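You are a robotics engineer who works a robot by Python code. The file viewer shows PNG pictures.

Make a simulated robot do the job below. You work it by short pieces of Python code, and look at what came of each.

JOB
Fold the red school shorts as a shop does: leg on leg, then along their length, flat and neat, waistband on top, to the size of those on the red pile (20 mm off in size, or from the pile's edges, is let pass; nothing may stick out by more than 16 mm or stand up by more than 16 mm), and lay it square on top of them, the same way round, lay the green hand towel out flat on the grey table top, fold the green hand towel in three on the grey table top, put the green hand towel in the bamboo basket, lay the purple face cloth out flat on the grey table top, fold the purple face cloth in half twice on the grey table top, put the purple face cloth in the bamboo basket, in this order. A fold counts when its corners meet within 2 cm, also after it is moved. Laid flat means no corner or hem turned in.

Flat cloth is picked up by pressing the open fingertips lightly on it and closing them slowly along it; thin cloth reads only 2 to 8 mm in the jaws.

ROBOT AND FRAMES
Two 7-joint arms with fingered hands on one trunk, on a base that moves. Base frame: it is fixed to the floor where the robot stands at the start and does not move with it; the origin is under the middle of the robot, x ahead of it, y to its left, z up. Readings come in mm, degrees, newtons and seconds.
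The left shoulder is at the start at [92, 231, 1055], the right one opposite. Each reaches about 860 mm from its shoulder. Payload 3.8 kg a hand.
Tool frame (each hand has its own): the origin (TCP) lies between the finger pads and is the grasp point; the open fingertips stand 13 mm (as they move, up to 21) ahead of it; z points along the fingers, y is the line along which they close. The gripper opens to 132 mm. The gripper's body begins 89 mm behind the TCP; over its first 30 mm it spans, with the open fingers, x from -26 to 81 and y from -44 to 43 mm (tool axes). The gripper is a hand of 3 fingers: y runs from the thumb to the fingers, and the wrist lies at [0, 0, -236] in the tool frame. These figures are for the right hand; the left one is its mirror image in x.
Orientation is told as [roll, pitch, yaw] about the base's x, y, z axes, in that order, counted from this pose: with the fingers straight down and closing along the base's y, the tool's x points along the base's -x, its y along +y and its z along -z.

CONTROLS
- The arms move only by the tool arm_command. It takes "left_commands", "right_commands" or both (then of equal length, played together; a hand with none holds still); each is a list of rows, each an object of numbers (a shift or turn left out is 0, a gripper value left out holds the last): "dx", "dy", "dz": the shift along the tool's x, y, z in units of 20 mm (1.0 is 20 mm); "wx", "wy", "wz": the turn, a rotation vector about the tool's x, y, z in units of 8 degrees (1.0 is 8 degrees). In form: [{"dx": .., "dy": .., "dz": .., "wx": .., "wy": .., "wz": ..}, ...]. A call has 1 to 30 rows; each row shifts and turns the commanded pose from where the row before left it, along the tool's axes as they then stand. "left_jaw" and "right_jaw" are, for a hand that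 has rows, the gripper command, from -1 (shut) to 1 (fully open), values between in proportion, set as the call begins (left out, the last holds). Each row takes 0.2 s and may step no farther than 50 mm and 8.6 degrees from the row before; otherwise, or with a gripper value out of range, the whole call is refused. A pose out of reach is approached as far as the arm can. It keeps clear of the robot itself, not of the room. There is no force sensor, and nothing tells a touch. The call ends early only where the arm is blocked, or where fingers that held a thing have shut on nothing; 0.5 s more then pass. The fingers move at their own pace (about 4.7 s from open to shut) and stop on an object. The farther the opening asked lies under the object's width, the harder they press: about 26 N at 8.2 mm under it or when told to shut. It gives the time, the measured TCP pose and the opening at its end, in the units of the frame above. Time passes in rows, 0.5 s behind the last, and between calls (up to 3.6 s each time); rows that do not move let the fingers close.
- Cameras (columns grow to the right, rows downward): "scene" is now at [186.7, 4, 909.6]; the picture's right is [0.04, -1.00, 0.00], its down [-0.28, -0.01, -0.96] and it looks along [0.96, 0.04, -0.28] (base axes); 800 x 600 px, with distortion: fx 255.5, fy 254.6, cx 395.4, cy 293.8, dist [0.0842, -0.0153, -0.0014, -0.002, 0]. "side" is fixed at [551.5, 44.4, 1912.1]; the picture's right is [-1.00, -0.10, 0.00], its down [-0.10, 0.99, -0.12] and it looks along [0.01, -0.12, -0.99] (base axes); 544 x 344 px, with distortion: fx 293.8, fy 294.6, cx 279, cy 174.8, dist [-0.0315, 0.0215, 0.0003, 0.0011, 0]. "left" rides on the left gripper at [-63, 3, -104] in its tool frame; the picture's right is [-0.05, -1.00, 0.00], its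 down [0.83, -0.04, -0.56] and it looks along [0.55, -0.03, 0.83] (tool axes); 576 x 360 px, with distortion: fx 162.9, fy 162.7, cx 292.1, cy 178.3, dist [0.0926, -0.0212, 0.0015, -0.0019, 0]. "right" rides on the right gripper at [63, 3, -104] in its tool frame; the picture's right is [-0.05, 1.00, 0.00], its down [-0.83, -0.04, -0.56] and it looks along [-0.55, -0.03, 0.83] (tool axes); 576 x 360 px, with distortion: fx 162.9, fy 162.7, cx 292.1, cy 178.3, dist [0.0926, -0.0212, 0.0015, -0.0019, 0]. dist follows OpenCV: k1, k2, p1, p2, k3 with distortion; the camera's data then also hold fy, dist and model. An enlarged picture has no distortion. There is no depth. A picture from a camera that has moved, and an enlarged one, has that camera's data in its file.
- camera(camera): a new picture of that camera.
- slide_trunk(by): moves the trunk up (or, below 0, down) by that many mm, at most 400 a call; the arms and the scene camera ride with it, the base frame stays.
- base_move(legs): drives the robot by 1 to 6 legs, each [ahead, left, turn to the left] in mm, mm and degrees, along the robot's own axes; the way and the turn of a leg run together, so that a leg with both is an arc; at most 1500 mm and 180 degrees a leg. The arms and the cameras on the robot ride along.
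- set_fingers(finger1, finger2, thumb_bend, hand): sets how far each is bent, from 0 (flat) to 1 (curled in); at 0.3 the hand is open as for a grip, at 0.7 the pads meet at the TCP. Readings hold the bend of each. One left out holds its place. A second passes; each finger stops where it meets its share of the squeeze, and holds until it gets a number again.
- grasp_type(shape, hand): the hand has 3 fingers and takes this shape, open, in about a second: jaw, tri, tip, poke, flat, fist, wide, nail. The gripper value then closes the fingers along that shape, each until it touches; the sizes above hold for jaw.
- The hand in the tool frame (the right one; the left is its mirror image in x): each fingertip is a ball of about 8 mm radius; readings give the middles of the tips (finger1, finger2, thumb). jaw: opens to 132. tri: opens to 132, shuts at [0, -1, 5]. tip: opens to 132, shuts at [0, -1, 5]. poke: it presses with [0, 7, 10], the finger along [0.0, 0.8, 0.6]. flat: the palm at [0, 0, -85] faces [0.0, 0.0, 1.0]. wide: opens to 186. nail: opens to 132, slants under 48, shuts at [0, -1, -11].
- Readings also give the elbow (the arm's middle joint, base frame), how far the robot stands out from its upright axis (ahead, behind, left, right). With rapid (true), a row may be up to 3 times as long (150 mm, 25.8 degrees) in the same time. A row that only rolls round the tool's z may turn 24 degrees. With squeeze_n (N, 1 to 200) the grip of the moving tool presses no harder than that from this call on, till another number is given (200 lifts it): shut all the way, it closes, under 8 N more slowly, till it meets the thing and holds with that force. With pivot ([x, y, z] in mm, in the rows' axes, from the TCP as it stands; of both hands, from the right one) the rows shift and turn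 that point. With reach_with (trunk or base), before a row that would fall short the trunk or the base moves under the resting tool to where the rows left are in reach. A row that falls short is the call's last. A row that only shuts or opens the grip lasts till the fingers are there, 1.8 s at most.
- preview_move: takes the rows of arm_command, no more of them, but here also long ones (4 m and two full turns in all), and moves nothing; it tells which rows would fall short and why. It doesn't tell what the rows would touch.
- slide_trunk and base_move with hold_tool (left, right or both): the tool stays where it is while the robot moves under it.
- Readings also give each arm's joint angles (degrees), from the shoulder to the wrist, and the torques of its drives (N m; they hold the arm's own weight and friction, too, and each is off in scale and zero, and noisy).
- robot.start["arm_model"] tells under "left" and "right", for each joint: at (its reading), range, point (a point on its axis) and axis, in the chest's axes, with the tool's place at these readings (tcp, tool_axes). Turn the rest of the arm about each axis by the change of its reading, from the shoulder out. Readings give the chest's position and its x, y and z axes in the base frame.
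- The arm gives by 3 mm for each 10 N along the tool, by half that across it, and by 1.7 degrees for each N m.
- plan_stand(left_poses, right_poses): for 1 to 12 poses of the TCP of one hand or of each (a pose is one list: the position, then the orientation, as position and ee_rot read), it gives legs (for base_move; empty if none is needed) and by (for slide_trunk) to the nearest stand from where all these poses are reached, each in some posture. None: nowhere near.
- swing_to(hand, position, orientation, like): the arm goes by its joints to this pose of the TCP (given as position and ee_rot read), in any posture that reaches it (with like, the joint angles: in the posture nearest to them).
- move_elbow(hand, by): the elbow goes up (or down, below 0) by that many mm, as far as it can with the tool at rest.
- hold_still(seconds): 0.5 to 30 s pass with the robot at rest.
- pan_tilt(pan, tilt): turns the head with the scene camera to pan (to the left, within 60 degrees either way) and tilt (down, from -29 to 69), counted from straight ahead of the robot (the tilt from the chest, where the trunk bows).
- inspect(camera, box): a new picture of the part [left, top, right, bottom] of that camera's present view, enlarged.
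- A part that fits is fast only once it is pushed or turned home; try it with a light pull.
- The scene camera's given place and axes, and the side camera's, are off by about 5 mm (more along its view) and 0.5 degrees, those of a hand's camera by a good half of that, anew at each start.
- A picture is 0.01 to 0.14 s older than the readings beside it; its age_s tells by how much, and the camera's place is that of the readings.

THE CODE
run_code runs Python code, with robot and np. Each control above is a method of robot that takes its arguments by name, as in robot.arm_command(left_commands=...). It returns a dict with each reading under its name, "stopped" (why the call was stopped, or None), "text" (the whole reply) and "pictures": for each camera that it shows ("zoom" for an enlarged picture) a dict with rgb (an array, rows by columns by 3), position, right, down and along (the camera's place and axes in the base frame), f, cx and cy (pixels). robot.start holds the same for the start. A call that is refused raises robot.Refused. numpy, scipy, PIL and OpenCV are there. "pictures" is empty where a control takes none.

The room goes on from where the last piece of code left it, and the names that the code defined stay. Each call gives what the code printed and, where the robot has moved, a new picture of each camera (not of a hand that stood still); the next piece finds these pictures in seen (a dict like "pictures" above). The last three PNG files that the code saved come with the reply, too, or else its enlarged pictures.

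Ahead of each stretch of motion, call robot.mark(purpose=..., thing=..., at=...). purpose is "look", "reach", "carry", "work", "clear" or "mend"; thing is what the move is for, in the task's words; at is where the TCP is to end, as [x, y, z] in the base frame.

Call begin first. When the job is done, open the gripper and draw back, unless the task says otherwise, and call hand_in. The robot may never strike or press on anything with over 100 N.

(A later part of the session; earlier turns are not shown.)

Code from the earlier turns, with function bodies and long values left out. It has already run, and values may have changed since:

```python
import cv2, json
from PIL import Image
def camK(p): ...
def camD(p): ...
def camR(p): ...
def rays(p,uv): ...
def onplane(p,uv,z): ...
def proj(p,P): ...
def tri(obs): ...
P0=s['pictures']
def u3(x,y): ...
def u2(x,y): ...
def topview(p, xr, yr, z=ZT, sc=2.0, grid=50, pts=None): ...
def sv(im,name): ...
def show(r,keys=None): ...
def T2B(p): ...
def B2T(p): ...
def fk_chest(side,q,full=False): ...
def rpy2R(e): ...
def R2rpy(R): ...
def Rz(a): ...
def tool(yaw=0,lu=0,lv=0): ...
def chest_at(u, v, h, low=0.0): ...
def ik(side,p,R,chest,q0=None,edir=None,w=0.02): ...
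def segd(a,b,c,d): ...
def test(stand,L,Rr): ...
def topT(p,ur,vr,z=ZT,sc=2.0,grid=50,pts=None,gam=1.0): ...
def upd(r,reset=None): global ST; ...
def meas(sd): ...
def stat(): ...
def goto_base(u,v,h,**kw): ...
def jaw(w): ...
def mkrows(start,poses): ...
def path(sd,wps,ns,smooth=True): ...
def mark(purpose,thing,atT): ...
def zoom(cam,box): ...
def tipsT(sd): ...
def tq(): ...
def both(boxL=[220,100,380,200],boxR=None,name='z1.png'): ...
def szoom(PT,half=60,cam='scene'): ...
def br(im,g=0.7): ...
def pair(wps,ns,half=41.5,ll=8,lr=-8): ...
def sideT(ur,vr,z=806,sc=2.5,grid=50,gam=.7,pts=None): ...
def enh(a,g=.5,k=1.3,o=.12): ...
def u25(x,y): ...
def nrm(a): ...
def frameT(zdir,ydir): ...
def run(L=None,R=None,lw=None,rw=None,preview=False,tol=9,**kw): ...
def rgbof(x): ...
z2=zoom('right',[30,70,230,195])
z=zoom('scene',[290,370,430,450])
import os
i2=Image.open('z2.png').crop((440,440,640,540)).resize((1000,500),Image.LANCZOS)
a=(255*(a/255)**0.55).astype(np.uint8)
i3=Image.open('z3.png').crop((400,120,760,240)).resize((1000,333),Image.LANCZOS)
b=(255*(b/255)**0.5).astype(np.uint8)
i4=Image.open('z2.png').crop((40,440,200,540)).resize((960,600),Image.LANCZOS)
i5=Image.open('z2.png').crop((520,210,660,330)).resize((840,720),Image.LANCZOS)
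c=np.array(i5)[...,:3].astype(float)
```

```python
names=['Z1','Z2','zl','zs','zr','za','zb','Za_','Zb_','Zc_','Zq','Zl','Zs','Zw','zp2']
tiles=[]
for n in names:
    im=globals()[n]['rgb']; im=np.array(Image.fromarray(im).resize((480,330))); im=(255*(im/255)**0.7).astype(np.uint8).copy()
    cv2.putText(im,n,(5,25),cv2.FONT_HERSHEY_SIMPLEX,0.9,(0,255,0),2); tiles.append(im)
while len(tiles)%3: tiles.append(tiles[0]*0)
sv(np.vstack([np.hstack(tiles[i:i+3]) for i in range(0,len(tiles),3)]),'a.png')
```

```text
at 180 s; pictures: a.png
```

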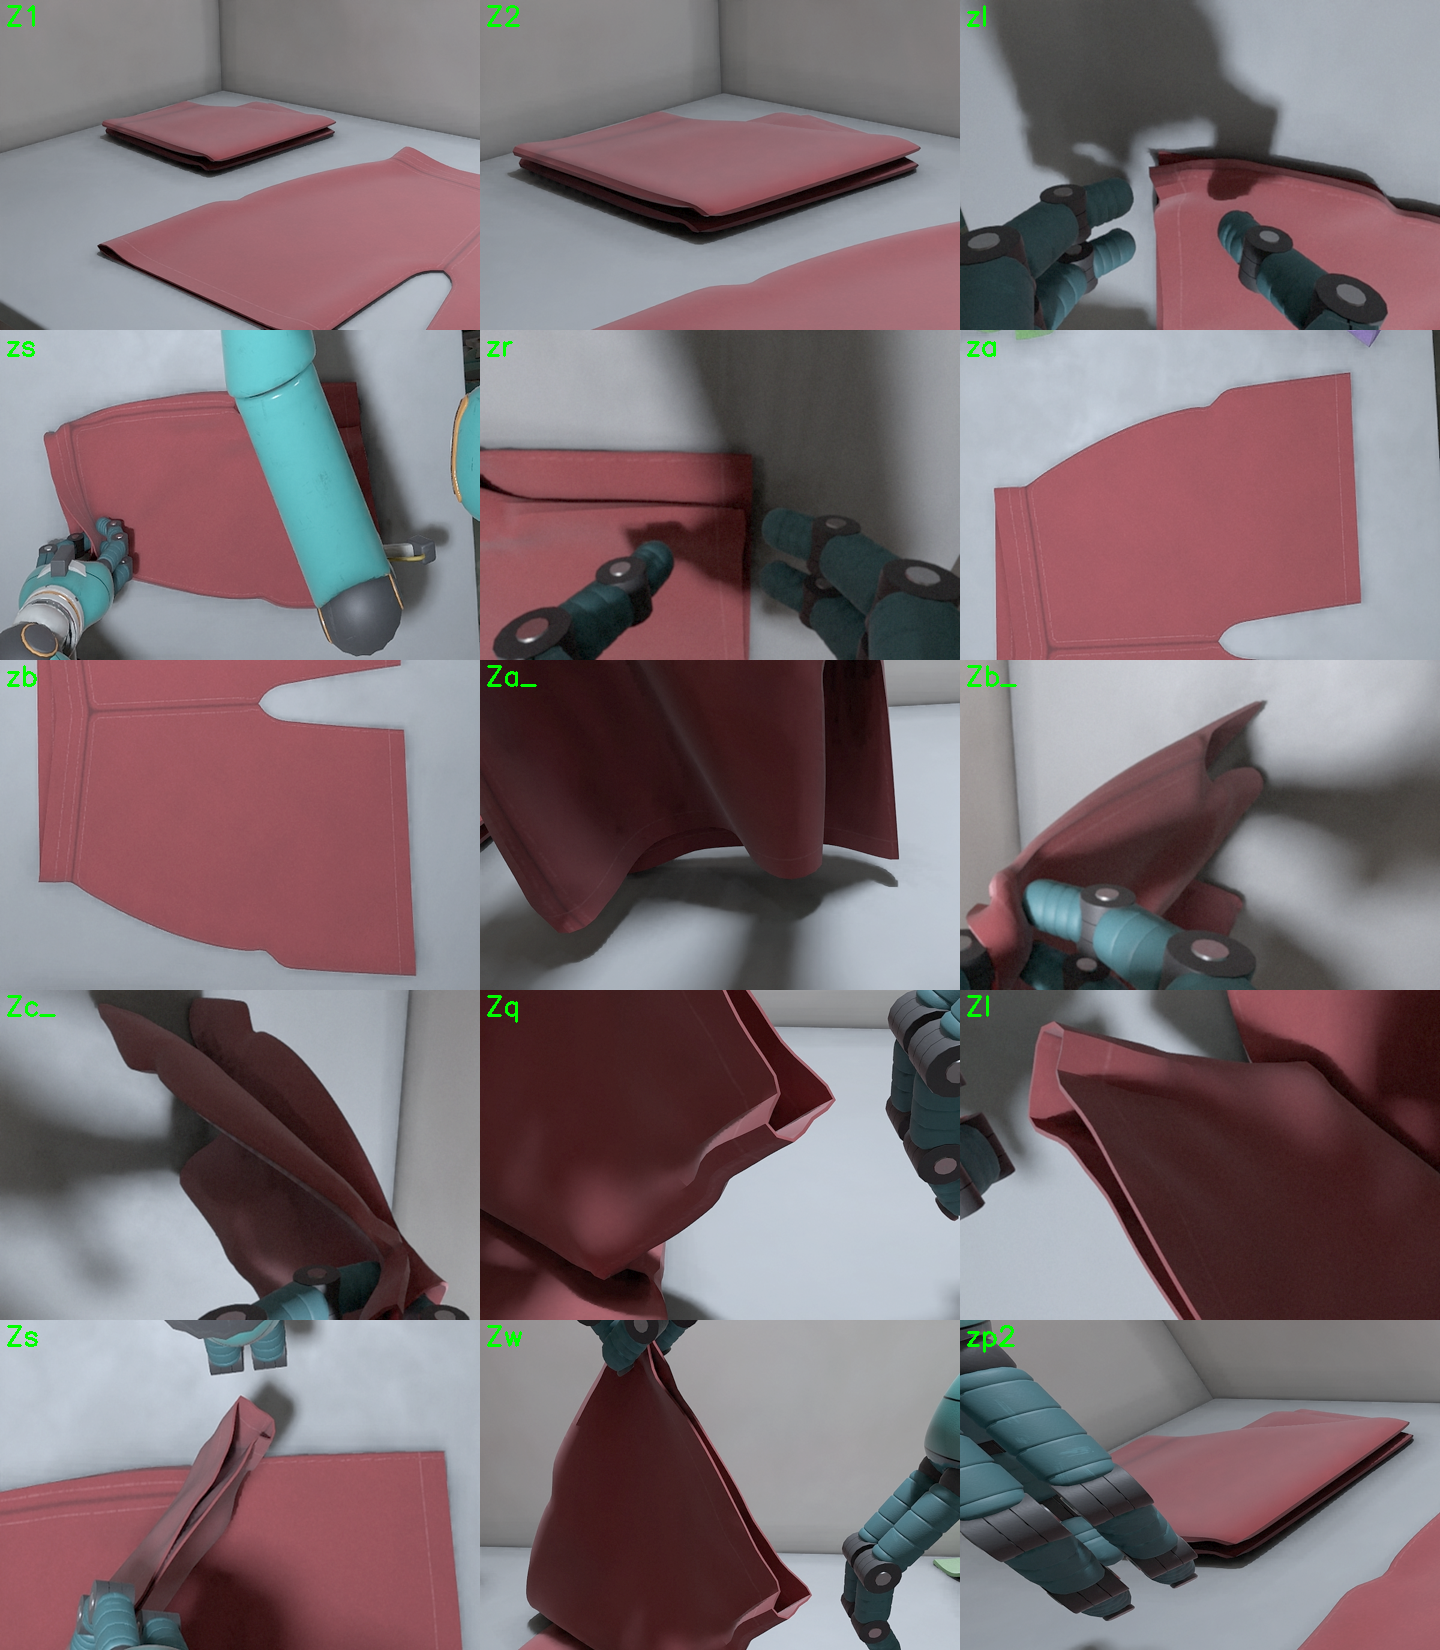

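```python
mark('reach','red school shorts',[498,194,818])
L=path('left',[([492,344,828],tool(94,-2.5,1)),([492,344,818],None)],[2,2])
R=path('right',[([498,194,828],tool(93,-2.5,-1)),([498,194,817.5],None)],[2,2])
run(L,R)
L=path('left',[([503,345,818],None)],[7]); R=path('right',[([509,194.6,817.5],None)],[7])
r=run(L,R,lw=3,rw=3,squeeze_n=10)
stat()
both([190,60,400,200],name='a.png')
sv(br(zoom('scene',[100,280,460,520])['rgb']),'b.png')
```

```text
left T [504.1 345.1 819.8] rpyT [-3.   1.4 94. ] w 8.4 err [1.1 0.1 1.8] elbow [ 403.  582. 1223.] q [  98.   53. -109.  122. -105.   55.   82.]
right T [507.9 194.8 818.8] rpyT [-2.5 -0.8 92.7] w 5.5 err [-1.1  0.2  1.3] elbow [ 605.  -75. 1140.] q [ 87.  33. -91. 116.  72. -75. -64.]
robot T [190.6 127.8] 14.7 chest z 1177.3 t 183.1 stopped None
at 183 s; pictures: scene, right, left, side, a.png, b.png
```

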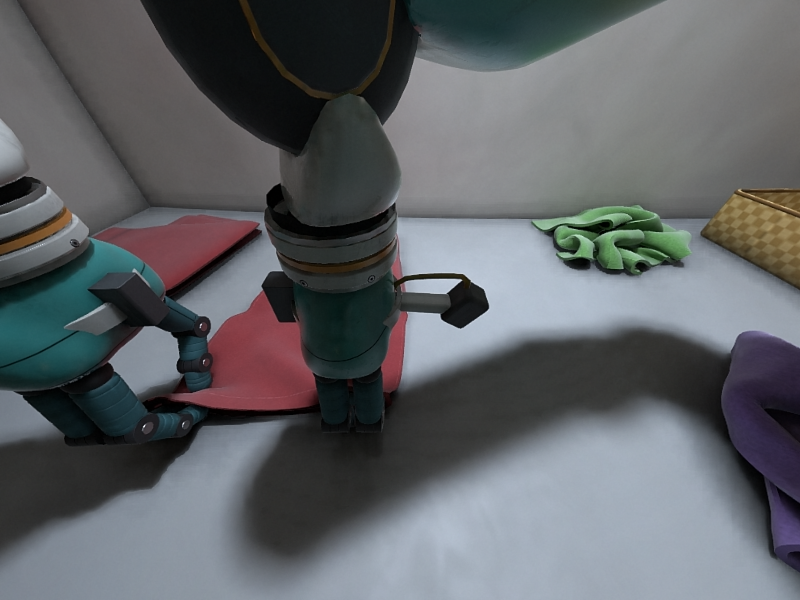

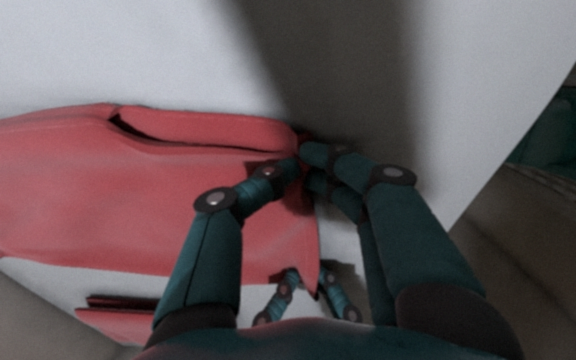

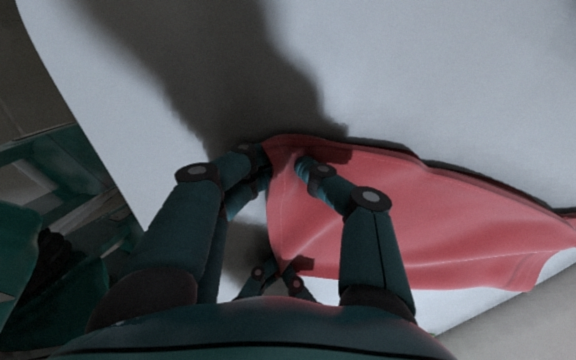

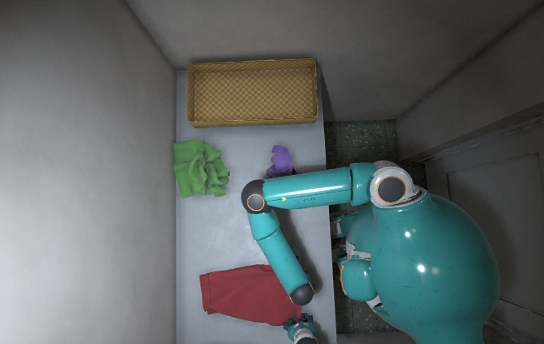

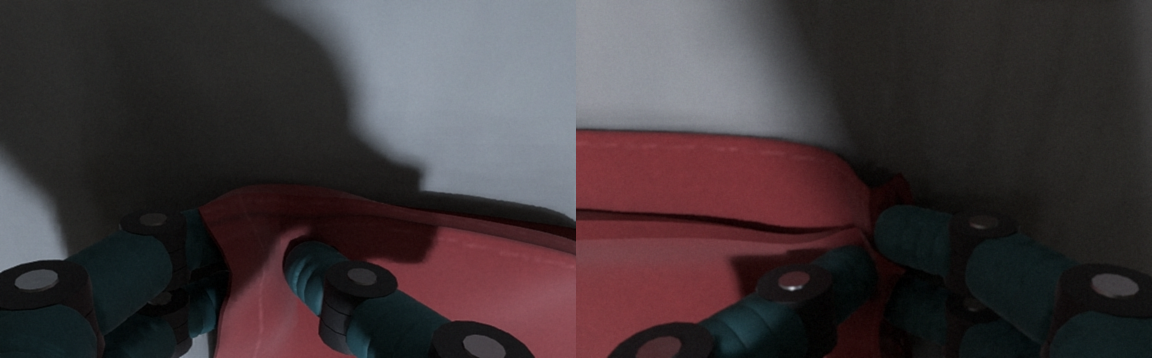

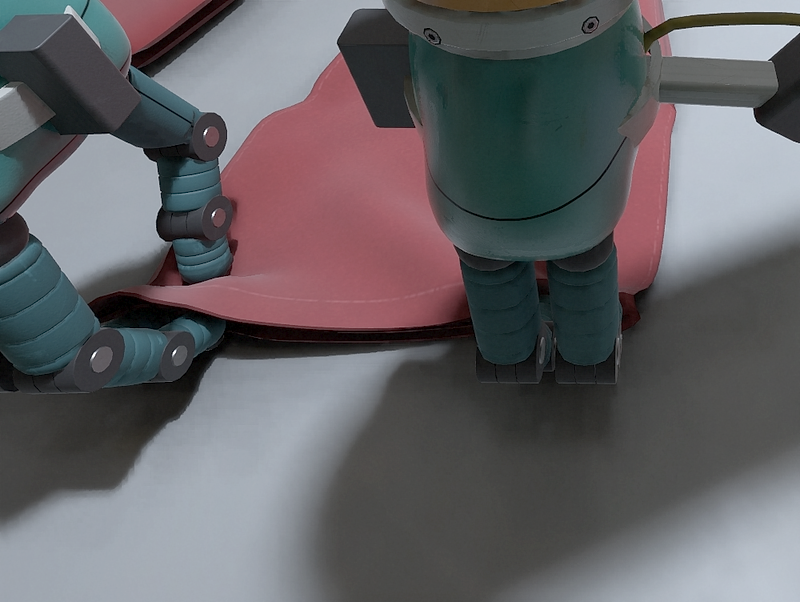

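```python
a=enh(zoom('left',[230,115,350,195])['rgb']); b=enh(zoom('right',[240,115,360,195])['rgb'])
sv(np.hstack([a,b]),'a.png')
sv(enh(zoom('scene',[130,360,420,450])['rgb']),'b.png')
print(tipsT('left').round(1), tipsT('right').round(1))
```

```text
[[492.8 356.4 812.8]
 [494.2 332.3 813.8]
 [518.7 345.4 816.8]] [[499.6 183.3 814.6]
 [497.7 206.8 813.3]
 [514.7 194.9 816.7]]
at 183 s; pictures: a.png, b.png
```

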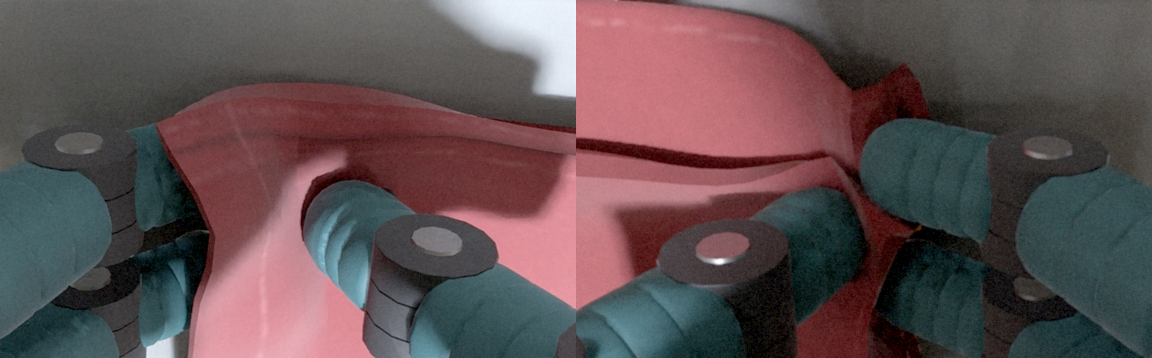

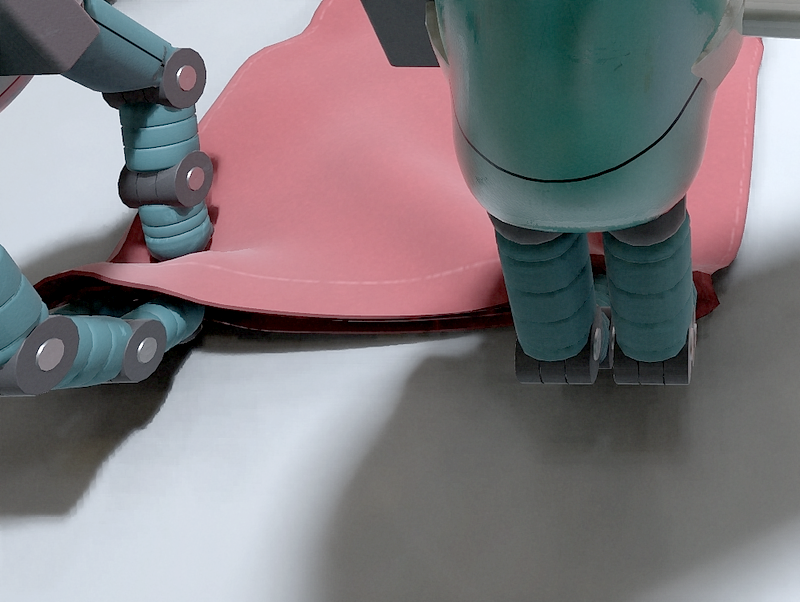

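```python
n_=np.array([np.cos(np.radians(5.5)),np.sin(np.radians(5.5)),0])
L0=np.array([503,345,818.]);R0_=np.array([509,194.6,817.5])
def arc(p0,tot,f,h): 
    p=p0+n_*tot*f; p[2]=p0[2]+h; return p
mark('work','red school shorts',arc(R0_,247,1,16))
L=path('left',[(arc(L0,234,.06,32),None),(arc(L0,234,.26,80),tool(95,-2,2))],[2,3])
R=path('right',[(arc(R0_,247,.06,32),None),(arc(R0_,247,.26,83),tool(95,-2,-2))],[2,3])
r=run(L,R)
stat()
both([150,40,440,220],name='a.png')
sv(br(zoom('scene',[130,180,470,435])['rgb']),'b.png')
```

```text
left T [563.5 351.9 897. ] rpyT [-1.6  2.2 95.2] w 3.4 err [-0.1  1.1 -1. ] elbow [ 398.  577. 1265.] q [ 105.   55. -103.  112.  -85.   60.   66.]
right T [572.7 201.5 901.6] rpyT [-2.2 -1.4 94.8] w 1.6 err [-0.2  0.7  1.1] elbow [ 609.  -96. 1194.] q [ 94.  40. -83. 110.  85. -78. -80.]
robot T [190.6 127.8] 14.7 chest z 1177.2 t 184.6 stopped None
at 185 s; pictures: scene, right, left, side, a.png, b.png
```

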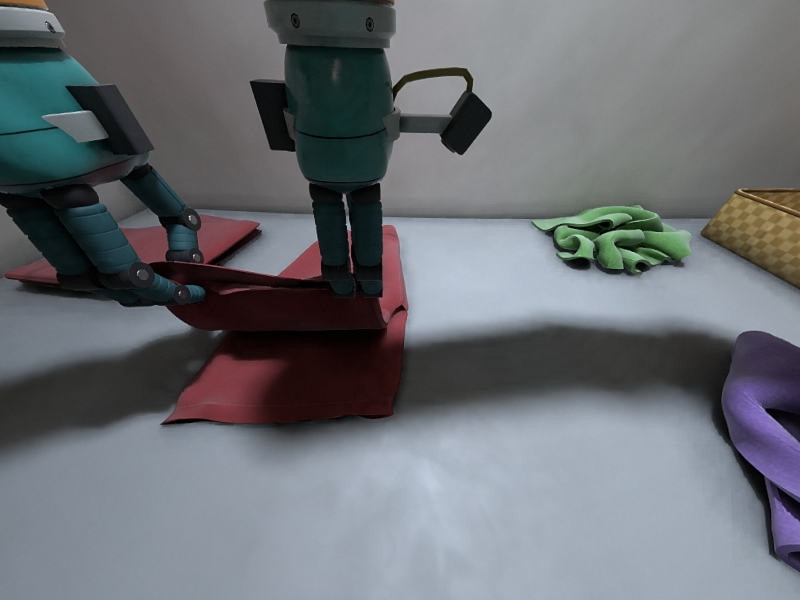

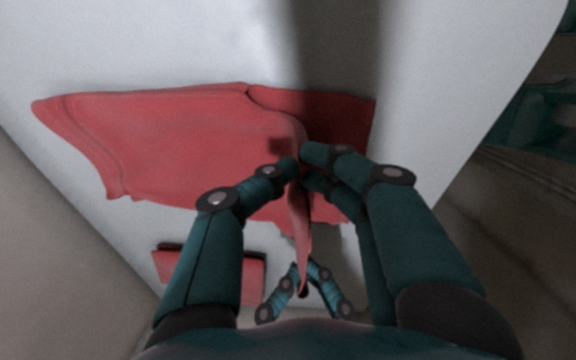

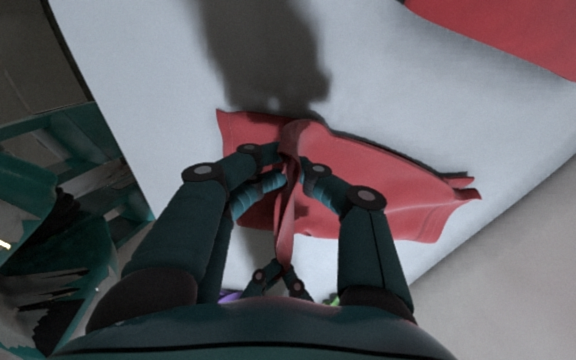

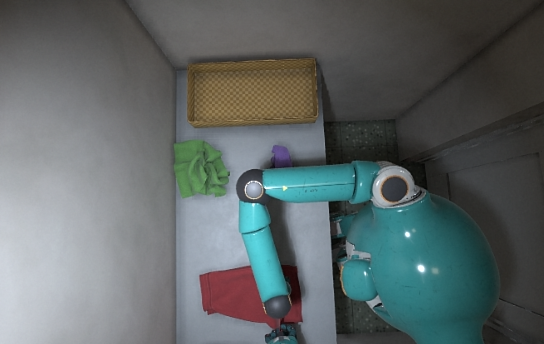

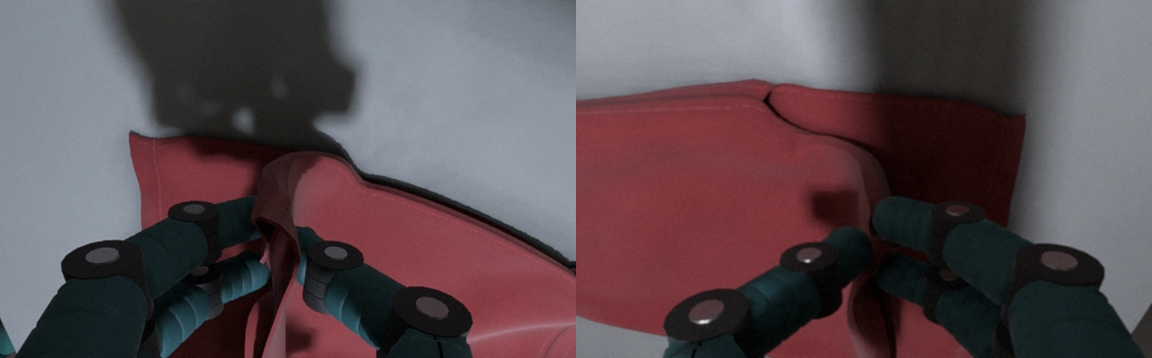

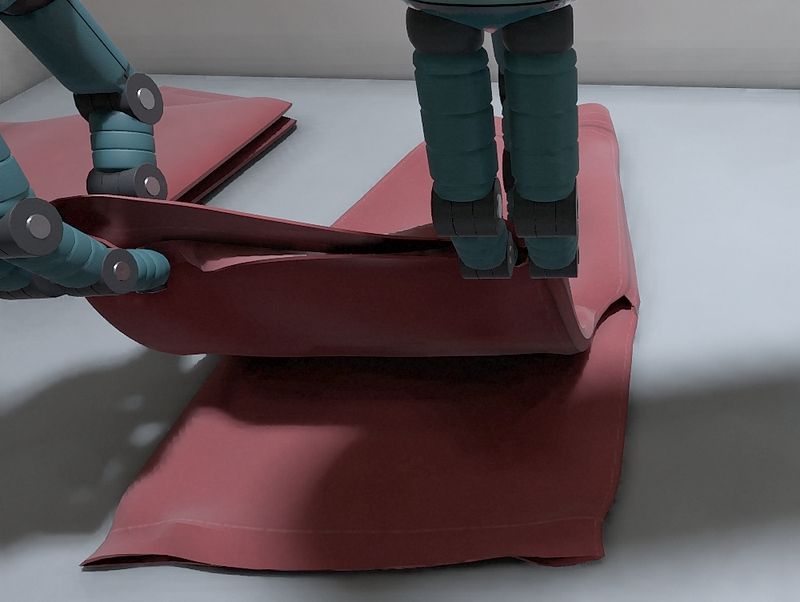

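```python
mark('work','red school shorts',[780,217,833])
L=path('left',[([634,356,919],tool(95,-1,1)),([705,361,893],None),([738,363.5,858],None),([750,364.5,834],tool(96,0,0))],[3,3,2,2])
R=path('right',[([645,207,932],tool(95,-1,-1)),([727,213,902],None),([766,216,860],None),([779,217,833],tool(96,0,0))],[3,3,2,2])
r=run(L,R)
stat()
both([150,40,440,220],name='a.png')
sv(br(zoom('scene',[180,170,460,380])['rgb']),'b.png')
sv(sideT((440,900),(100,440),z=808,sc=2,grid=50),'c.png')
```

```text
left T [749.5 366.  834. ] rpyT [-0.1 -0.1 96.1] w 2.2 err [-0.5  1.5  0. ] elbow [ 476.  445. 1161.] q [ 94.  23. -97.  43. -74.  71.  28.]
right T [777.7 216.3 832.8] rpyT [ 0.1  0.3 96. ] w 0.0 err [-1.3 -0.7 -0.2] elbow [ 592.   -6. 1136.] q [  89.   21.  -82.   45.   90.  -77. -130.]
robot T [190.6 127.8] 14.7 chest z 1177.6 t 187.4 stopped None
at 187 s; pictures: scene, right, left, side, a.png, b.png, c.png
```

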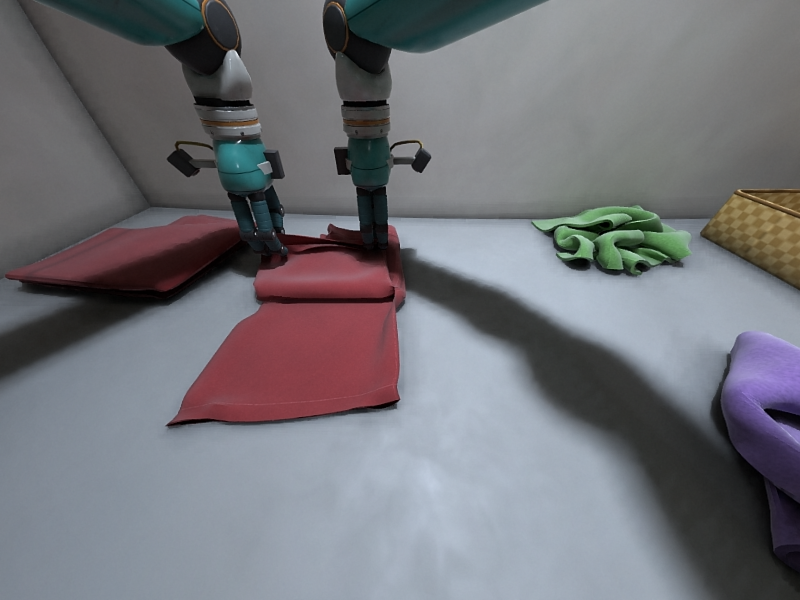

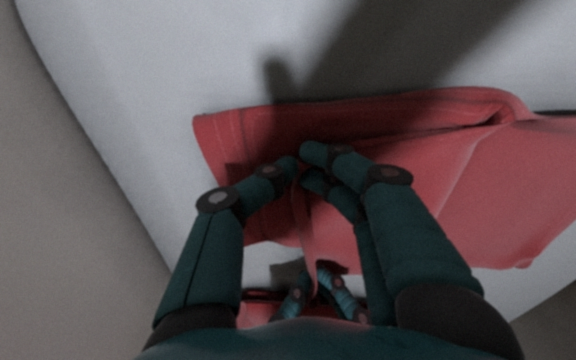

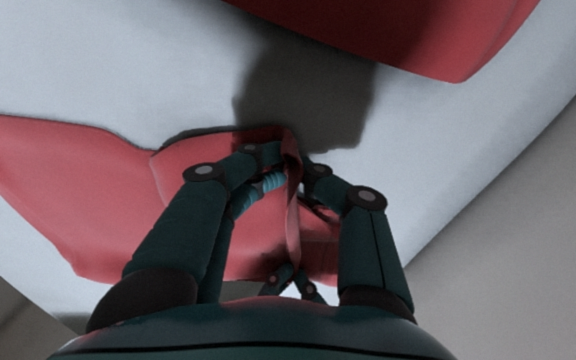

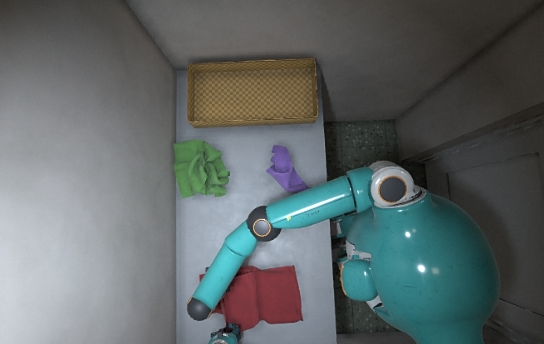

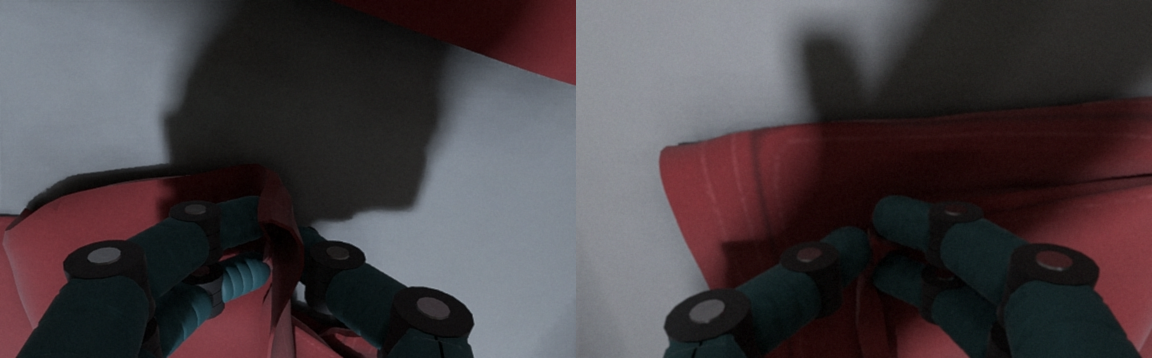

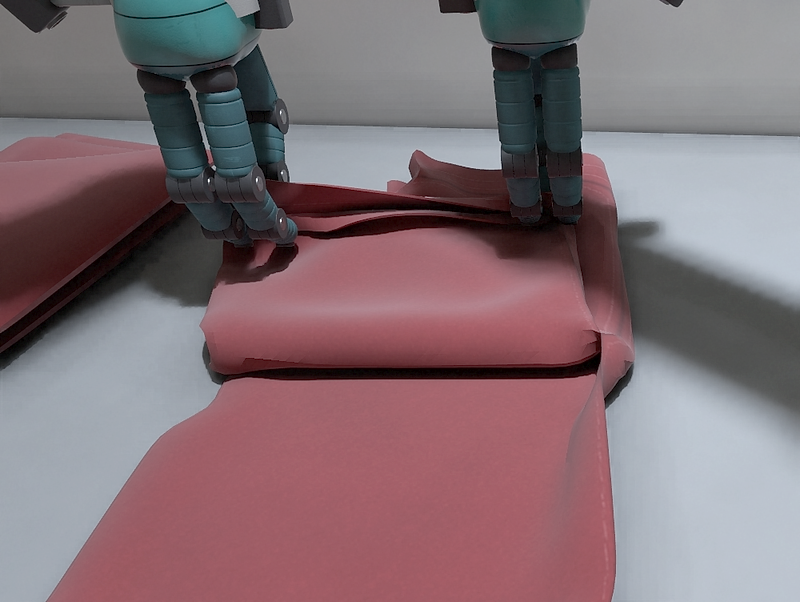

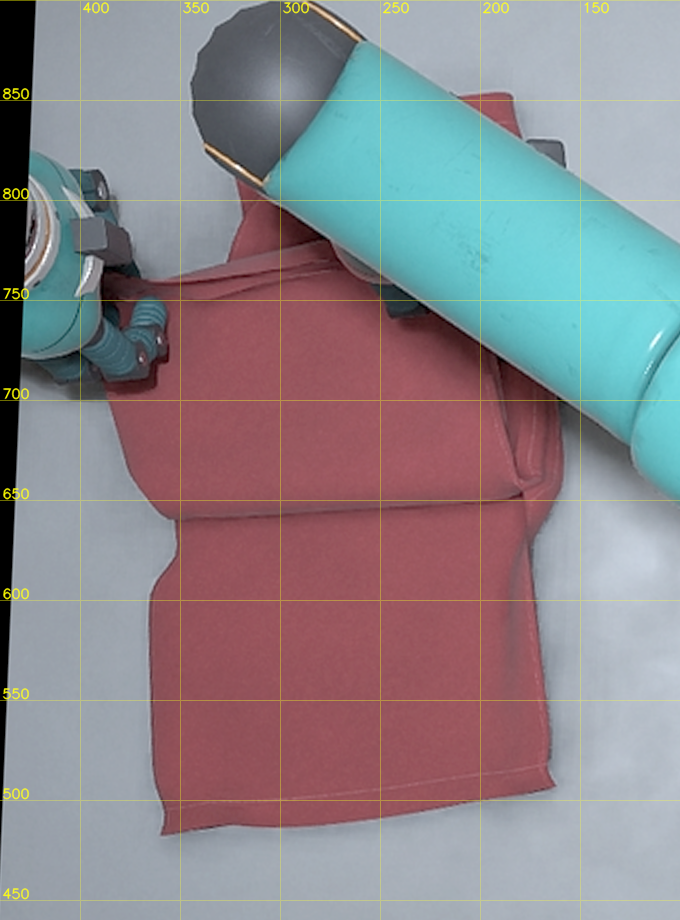

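```python
mark('clear','red school shorts',[795,219,860])
L=path('left',[([757,365,834],tool(96,-2,0)),([772,366.5,836],tool(96,-7,0)),([772,366.5,862],tool(96,-9,0))],[2,2,1])
R=path('right',[([784,217.5,833],tool(96,-2,0)),([795,219,836],tool(96,-6,0)),([795,219,862],tool(96,-8,0))],[2,2,1])
run(L,R,lw=19,rw=19)
mark('reach','red school shorts',[511,190,845])
L=path('left',[([640,350,890],tool(97,-5,2)),([498,331,848],tool(97,-2.5,1))],[4,5])
R=path('right',[([655,205,890],tool(97,-5,-2)),([511,190,848],tool(97,-2.5,-1))],[4,5])
run(L,R,lw=38,rw=38)
stat()
pl=robot.camera(camera='left')['pictures']['left']; pr=robot.camera(camera='right')['pictures']['right']
a=topT(zoom('left',[190,60,400,200]),(450,560),(290,400),z=803,sc=5,grid=10,gam=.7,pts=[t[:2] for t in tipsT('left')]) 
b=topT(zoom('right',[190,60,400,200]),(450,560),(130,240),z=803,sc=5,grid=10,gam=.7,pts=[t[:2] for t in tipsT('right')])
sv(np.hstack([a,b]),'a.png')
sv(sideT((440,900),(100,440),z=808,sc=2,grid=50),'c.png')
print(tipsT('left').round(1), tipsT('right').round(1))
```

```text
left T [497.2 332.2 847.2] rpyT [-2.6  1.4 96.9] w 38.8 err [-0.8  1.2 -0.8] elbow [ 407.  571. 1251.] q [ 104.   52. -110.  125. -101.   55.   87.]
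right T [510.  190.3 849.7] rpyT [-2.6 -0.4 96.9] w 37.9 err [-1.   0.3  1.7] elbow [ 608.  -81. 1163.] q [ 90.  36. -89. 119.  76. -77. -68.]
robot T [190.6 127.8] 14.7 chest z 1176.9 t 191.4 stopped None
[[469.3 341.3 840.2]
 [471.1 317.1 841.7]
 [524.6 335.8 844.7]] [[484.9 175.1 842.3]
 [481.8 198.8 842.9]
 [537.5 193.9 846.1]]
at 191 s; pictures: scene, right, left, side, a.png, c.png
```

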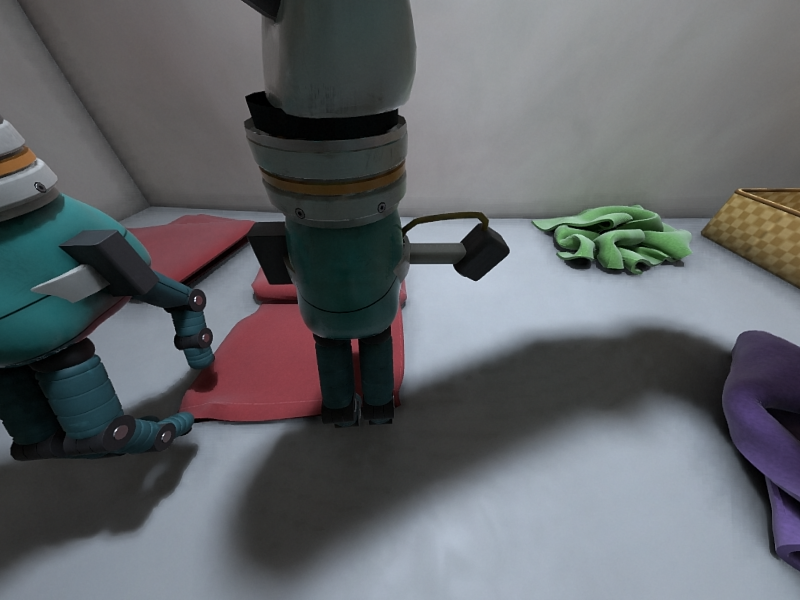

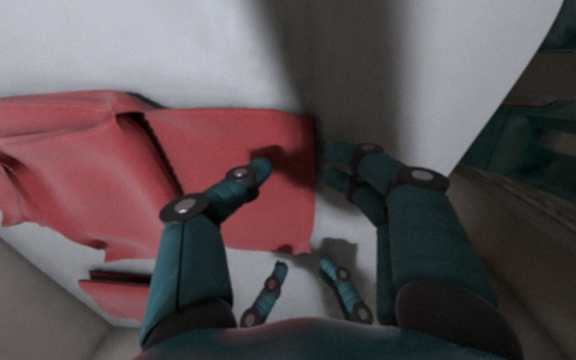

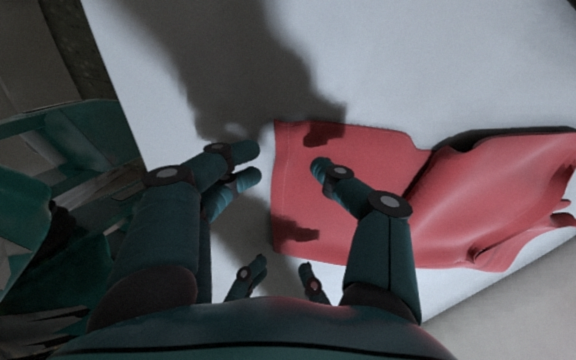

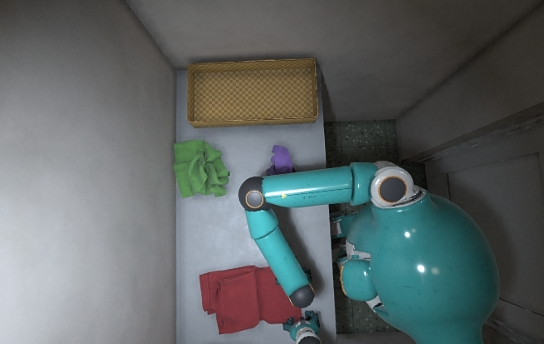

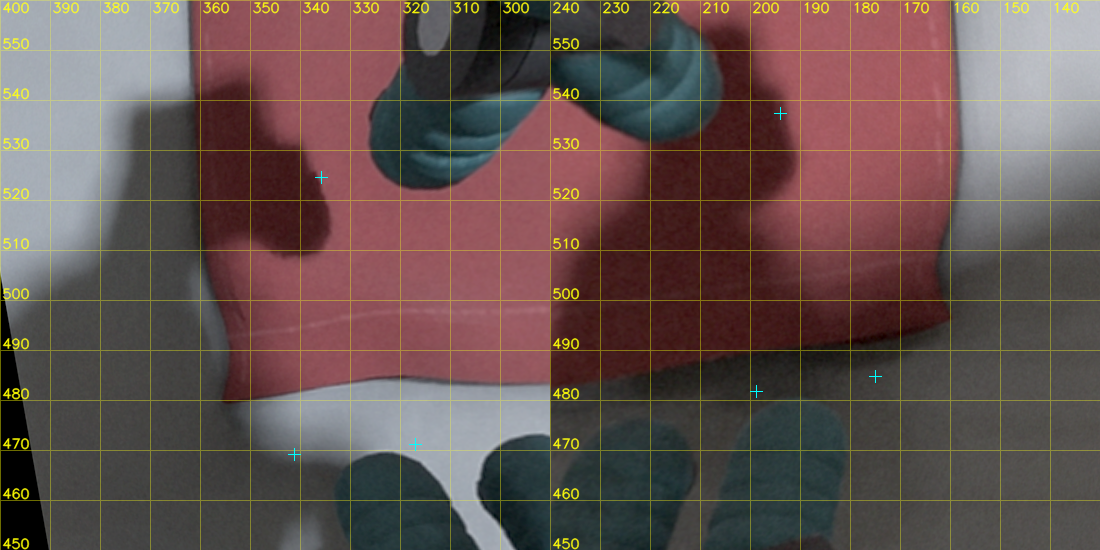

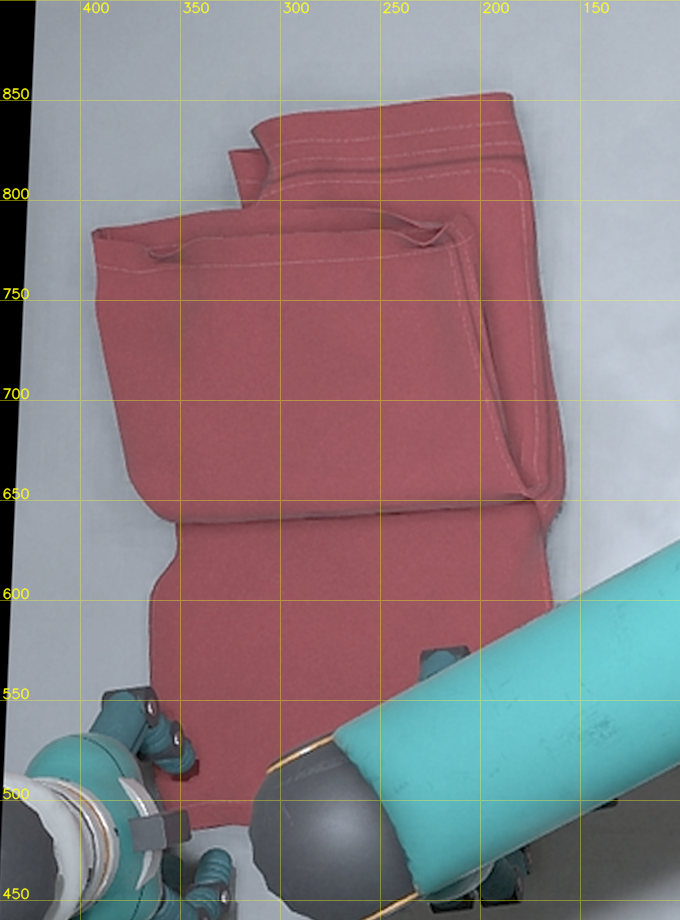

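```python
mark('reach','red school shorts',[505,190,816.5])
L=path('left',[([497,333,827],tool(96,-2,0)),([497,333,817],None)],[2,2])
R=path('right',[([505,190,827],tool(98,-2,0)),([505,190,816],None)],[2,2])
run(L,R)
L=path('left',[([507,334,817],None)],[8]); R=path('right',[([515,191.3,816],None)],[8])
r=run(L,R,lw=2.5,rw=2.5,squeeze_n=10)
stat()
a=enh(zoom('left',[230,115,350,195])['rgb']); b=enh(zoom('right',[240,115,360,195])['rgb'])
sv(np.hstack([a,b]),'a.png')
sv(enh(zoom('scene',[130,350,420,450])['rgb']),'b.png')
```

```text
left T [506.6 334.7 818.6] rpyT [-2.3  0.5 96.4] w 7.2 err [-0.4  0.7  1.6] elbow [ 417.  565. 1229.] q [ 100.   49. -111.  120. -103.   54.   85.]
right T [514.1 191.6 818.1] rpyT [-1.9  0.3 97.8] w 0.0 err [-0.9  0.3  2.1] elbow [ 605.  -76. 1143.] q [ 88.  34. -91. 115.  74. -75. -71.]
robot T [190.6 127.8] 14.7 chest z 1176.9 t 194.6 stopped None
at 195 s; pictures: scene, right, left, side, a.png, b.png
```

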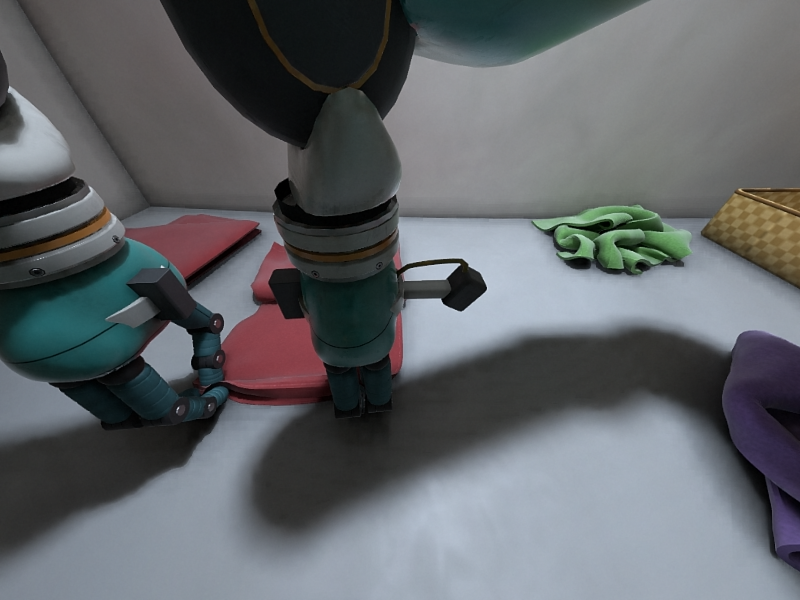

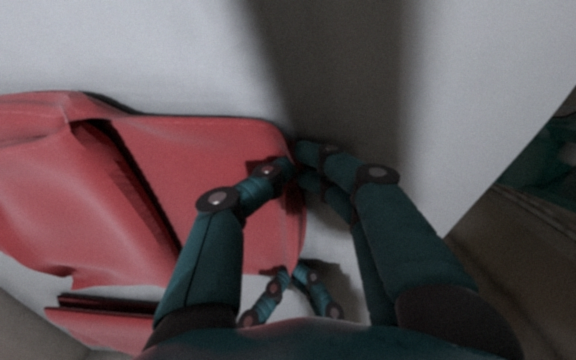

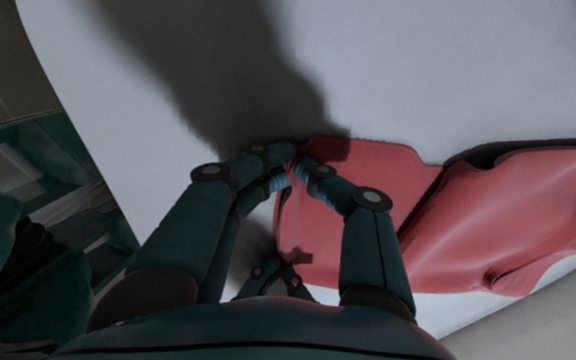

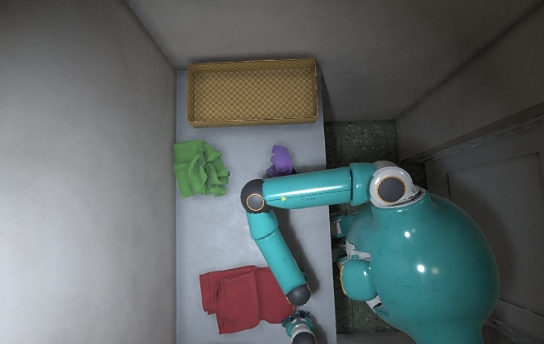

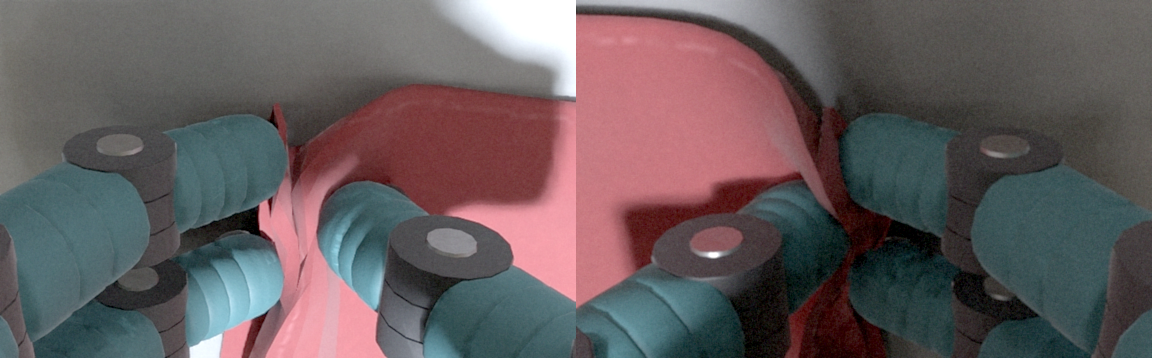

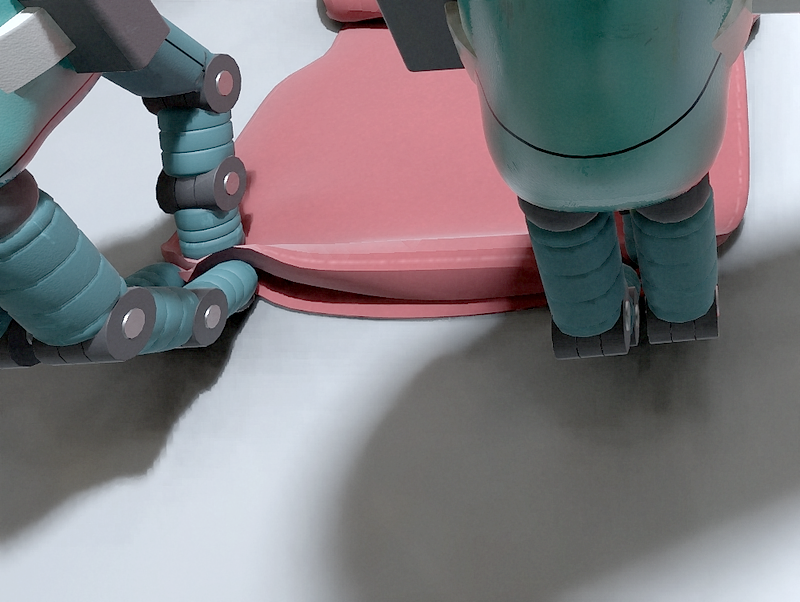

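```python
mark('work','red school shorts',[752,217,838])
L=path('left',[([521,336,850],None),([566,341,897],tool(96,-2,2))],[2,3])
R=path('right',[([529,193,850],None),([574,198,897],tool(97,-2,-2))],[2,3])
r=run(L,R)
stat()
both([150,40,440,220],name='a.png')
sv(br(zoom('scene',[130,180,470,435])['rgb']),'b.png')
```

```text
left T [566.  341.8 896. ] rpyT [-1.7  2.  96.3] w 2.2 err [-0.   0.8 -1. ] elbow [ 405.  565. 1272.] q [ 107.   52. -105.  111.  -84.   59.   68.]
right T [573.9 198.2 898.2] rpyT [-1.8 -1.6 97.1] w 0.0 err [-0.1  0.2  1.2] elbow [ 608. -100. 1196.] q [ 94.  41. -84. 110.  86. -77. -83.]
robot T [190.6 127.8] 14.7 chest z 1177.5 t 196.8 stopped None
at 197 s; pictures: scene, right, left, side, a.png, b.png
```

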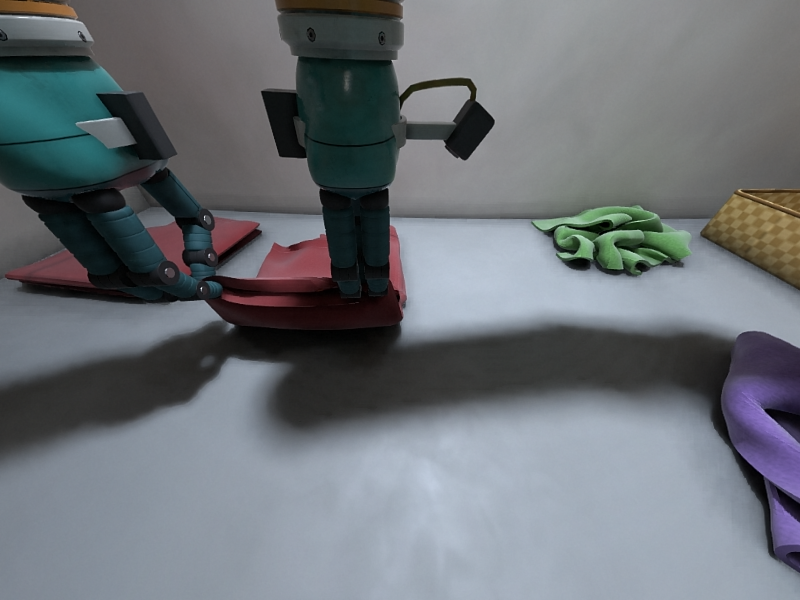

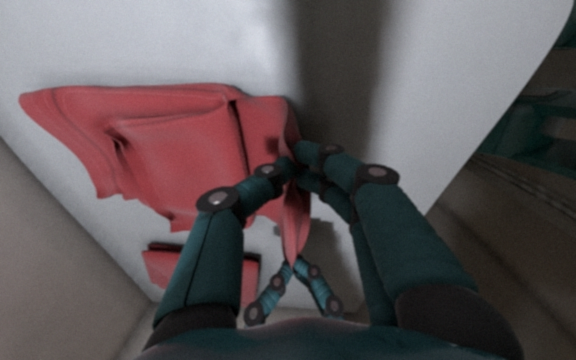

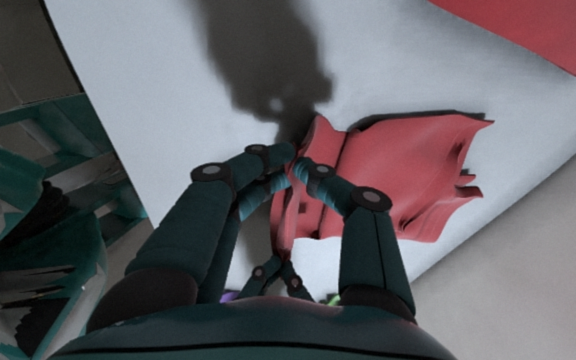

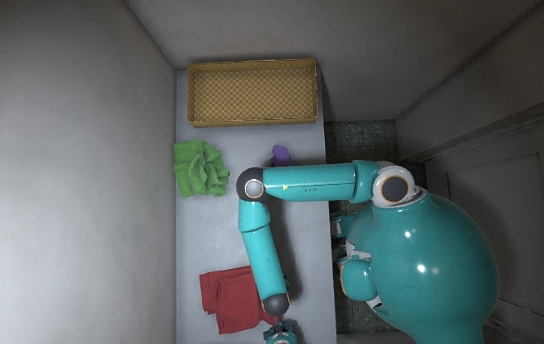

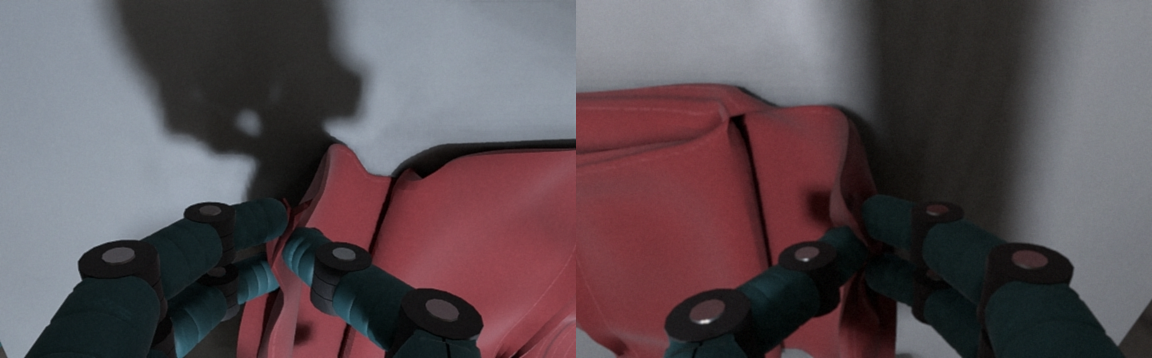

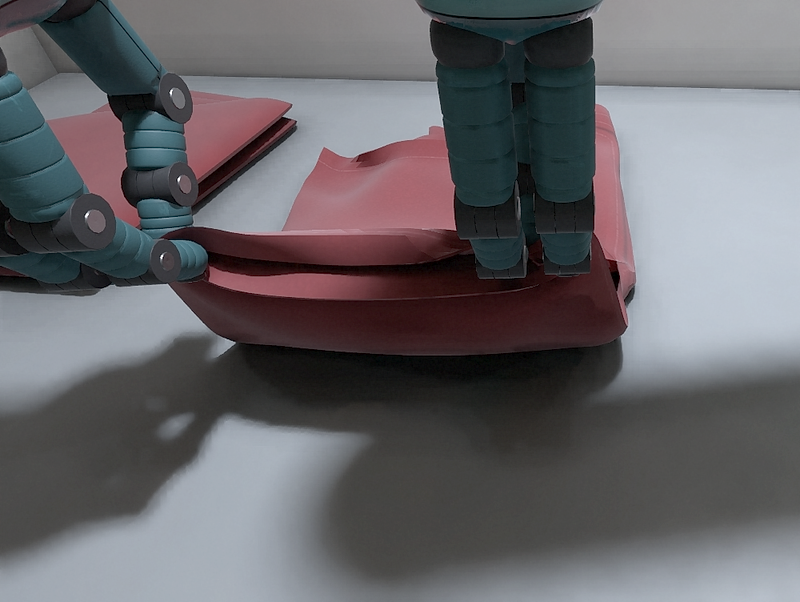

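```python
L=path('left',[([636,349,921],tool(95,-1,1)),([704,357,897],None),([736,360.5,863],None),([749,362,839],tool(94,0,0))],[3,3,2,2])
R=path('right',[([642,205,921],tool(95,-1,-1)),([709,212.5,897],None),([741,215.5,863],None),([754,217,839],tool(94,0,0))],[3,3,2,2])
r=run(L,R)
stat()
both([150,40,440,220],name='a.png')
sv(br(zoom('scene',[210,200,430,350])['rgb']),'b.png')
sv(sideT((590,900),(120,430),z=812,sc=3,grid=25),'c.png')
```

```text
left T [749.5 362.8 838.5] rpyT [ 0.   0.  94.2] w 2.0 err [ 0.5  0.8 -0.5] elbow [ 476.  444. 1166.] q [ 95.  23. -99.  44. -72.  70.  26.]
right T [753.5 216.7 839.3] rpyT [ 0.3  0.4 94.1] w 0.0 err [-0.5 -0.3  0.3] elbow [ 598.  -27. 1145.] q [  90.   25.  -84.   56.   91.  -77. -121.]
robot T [190.6 127.8] 14.7 chest z 1177.7 t 199.3 stopped None
at 199 s; pictures: scene, right, left, side, a.png, b.png, c.png
```

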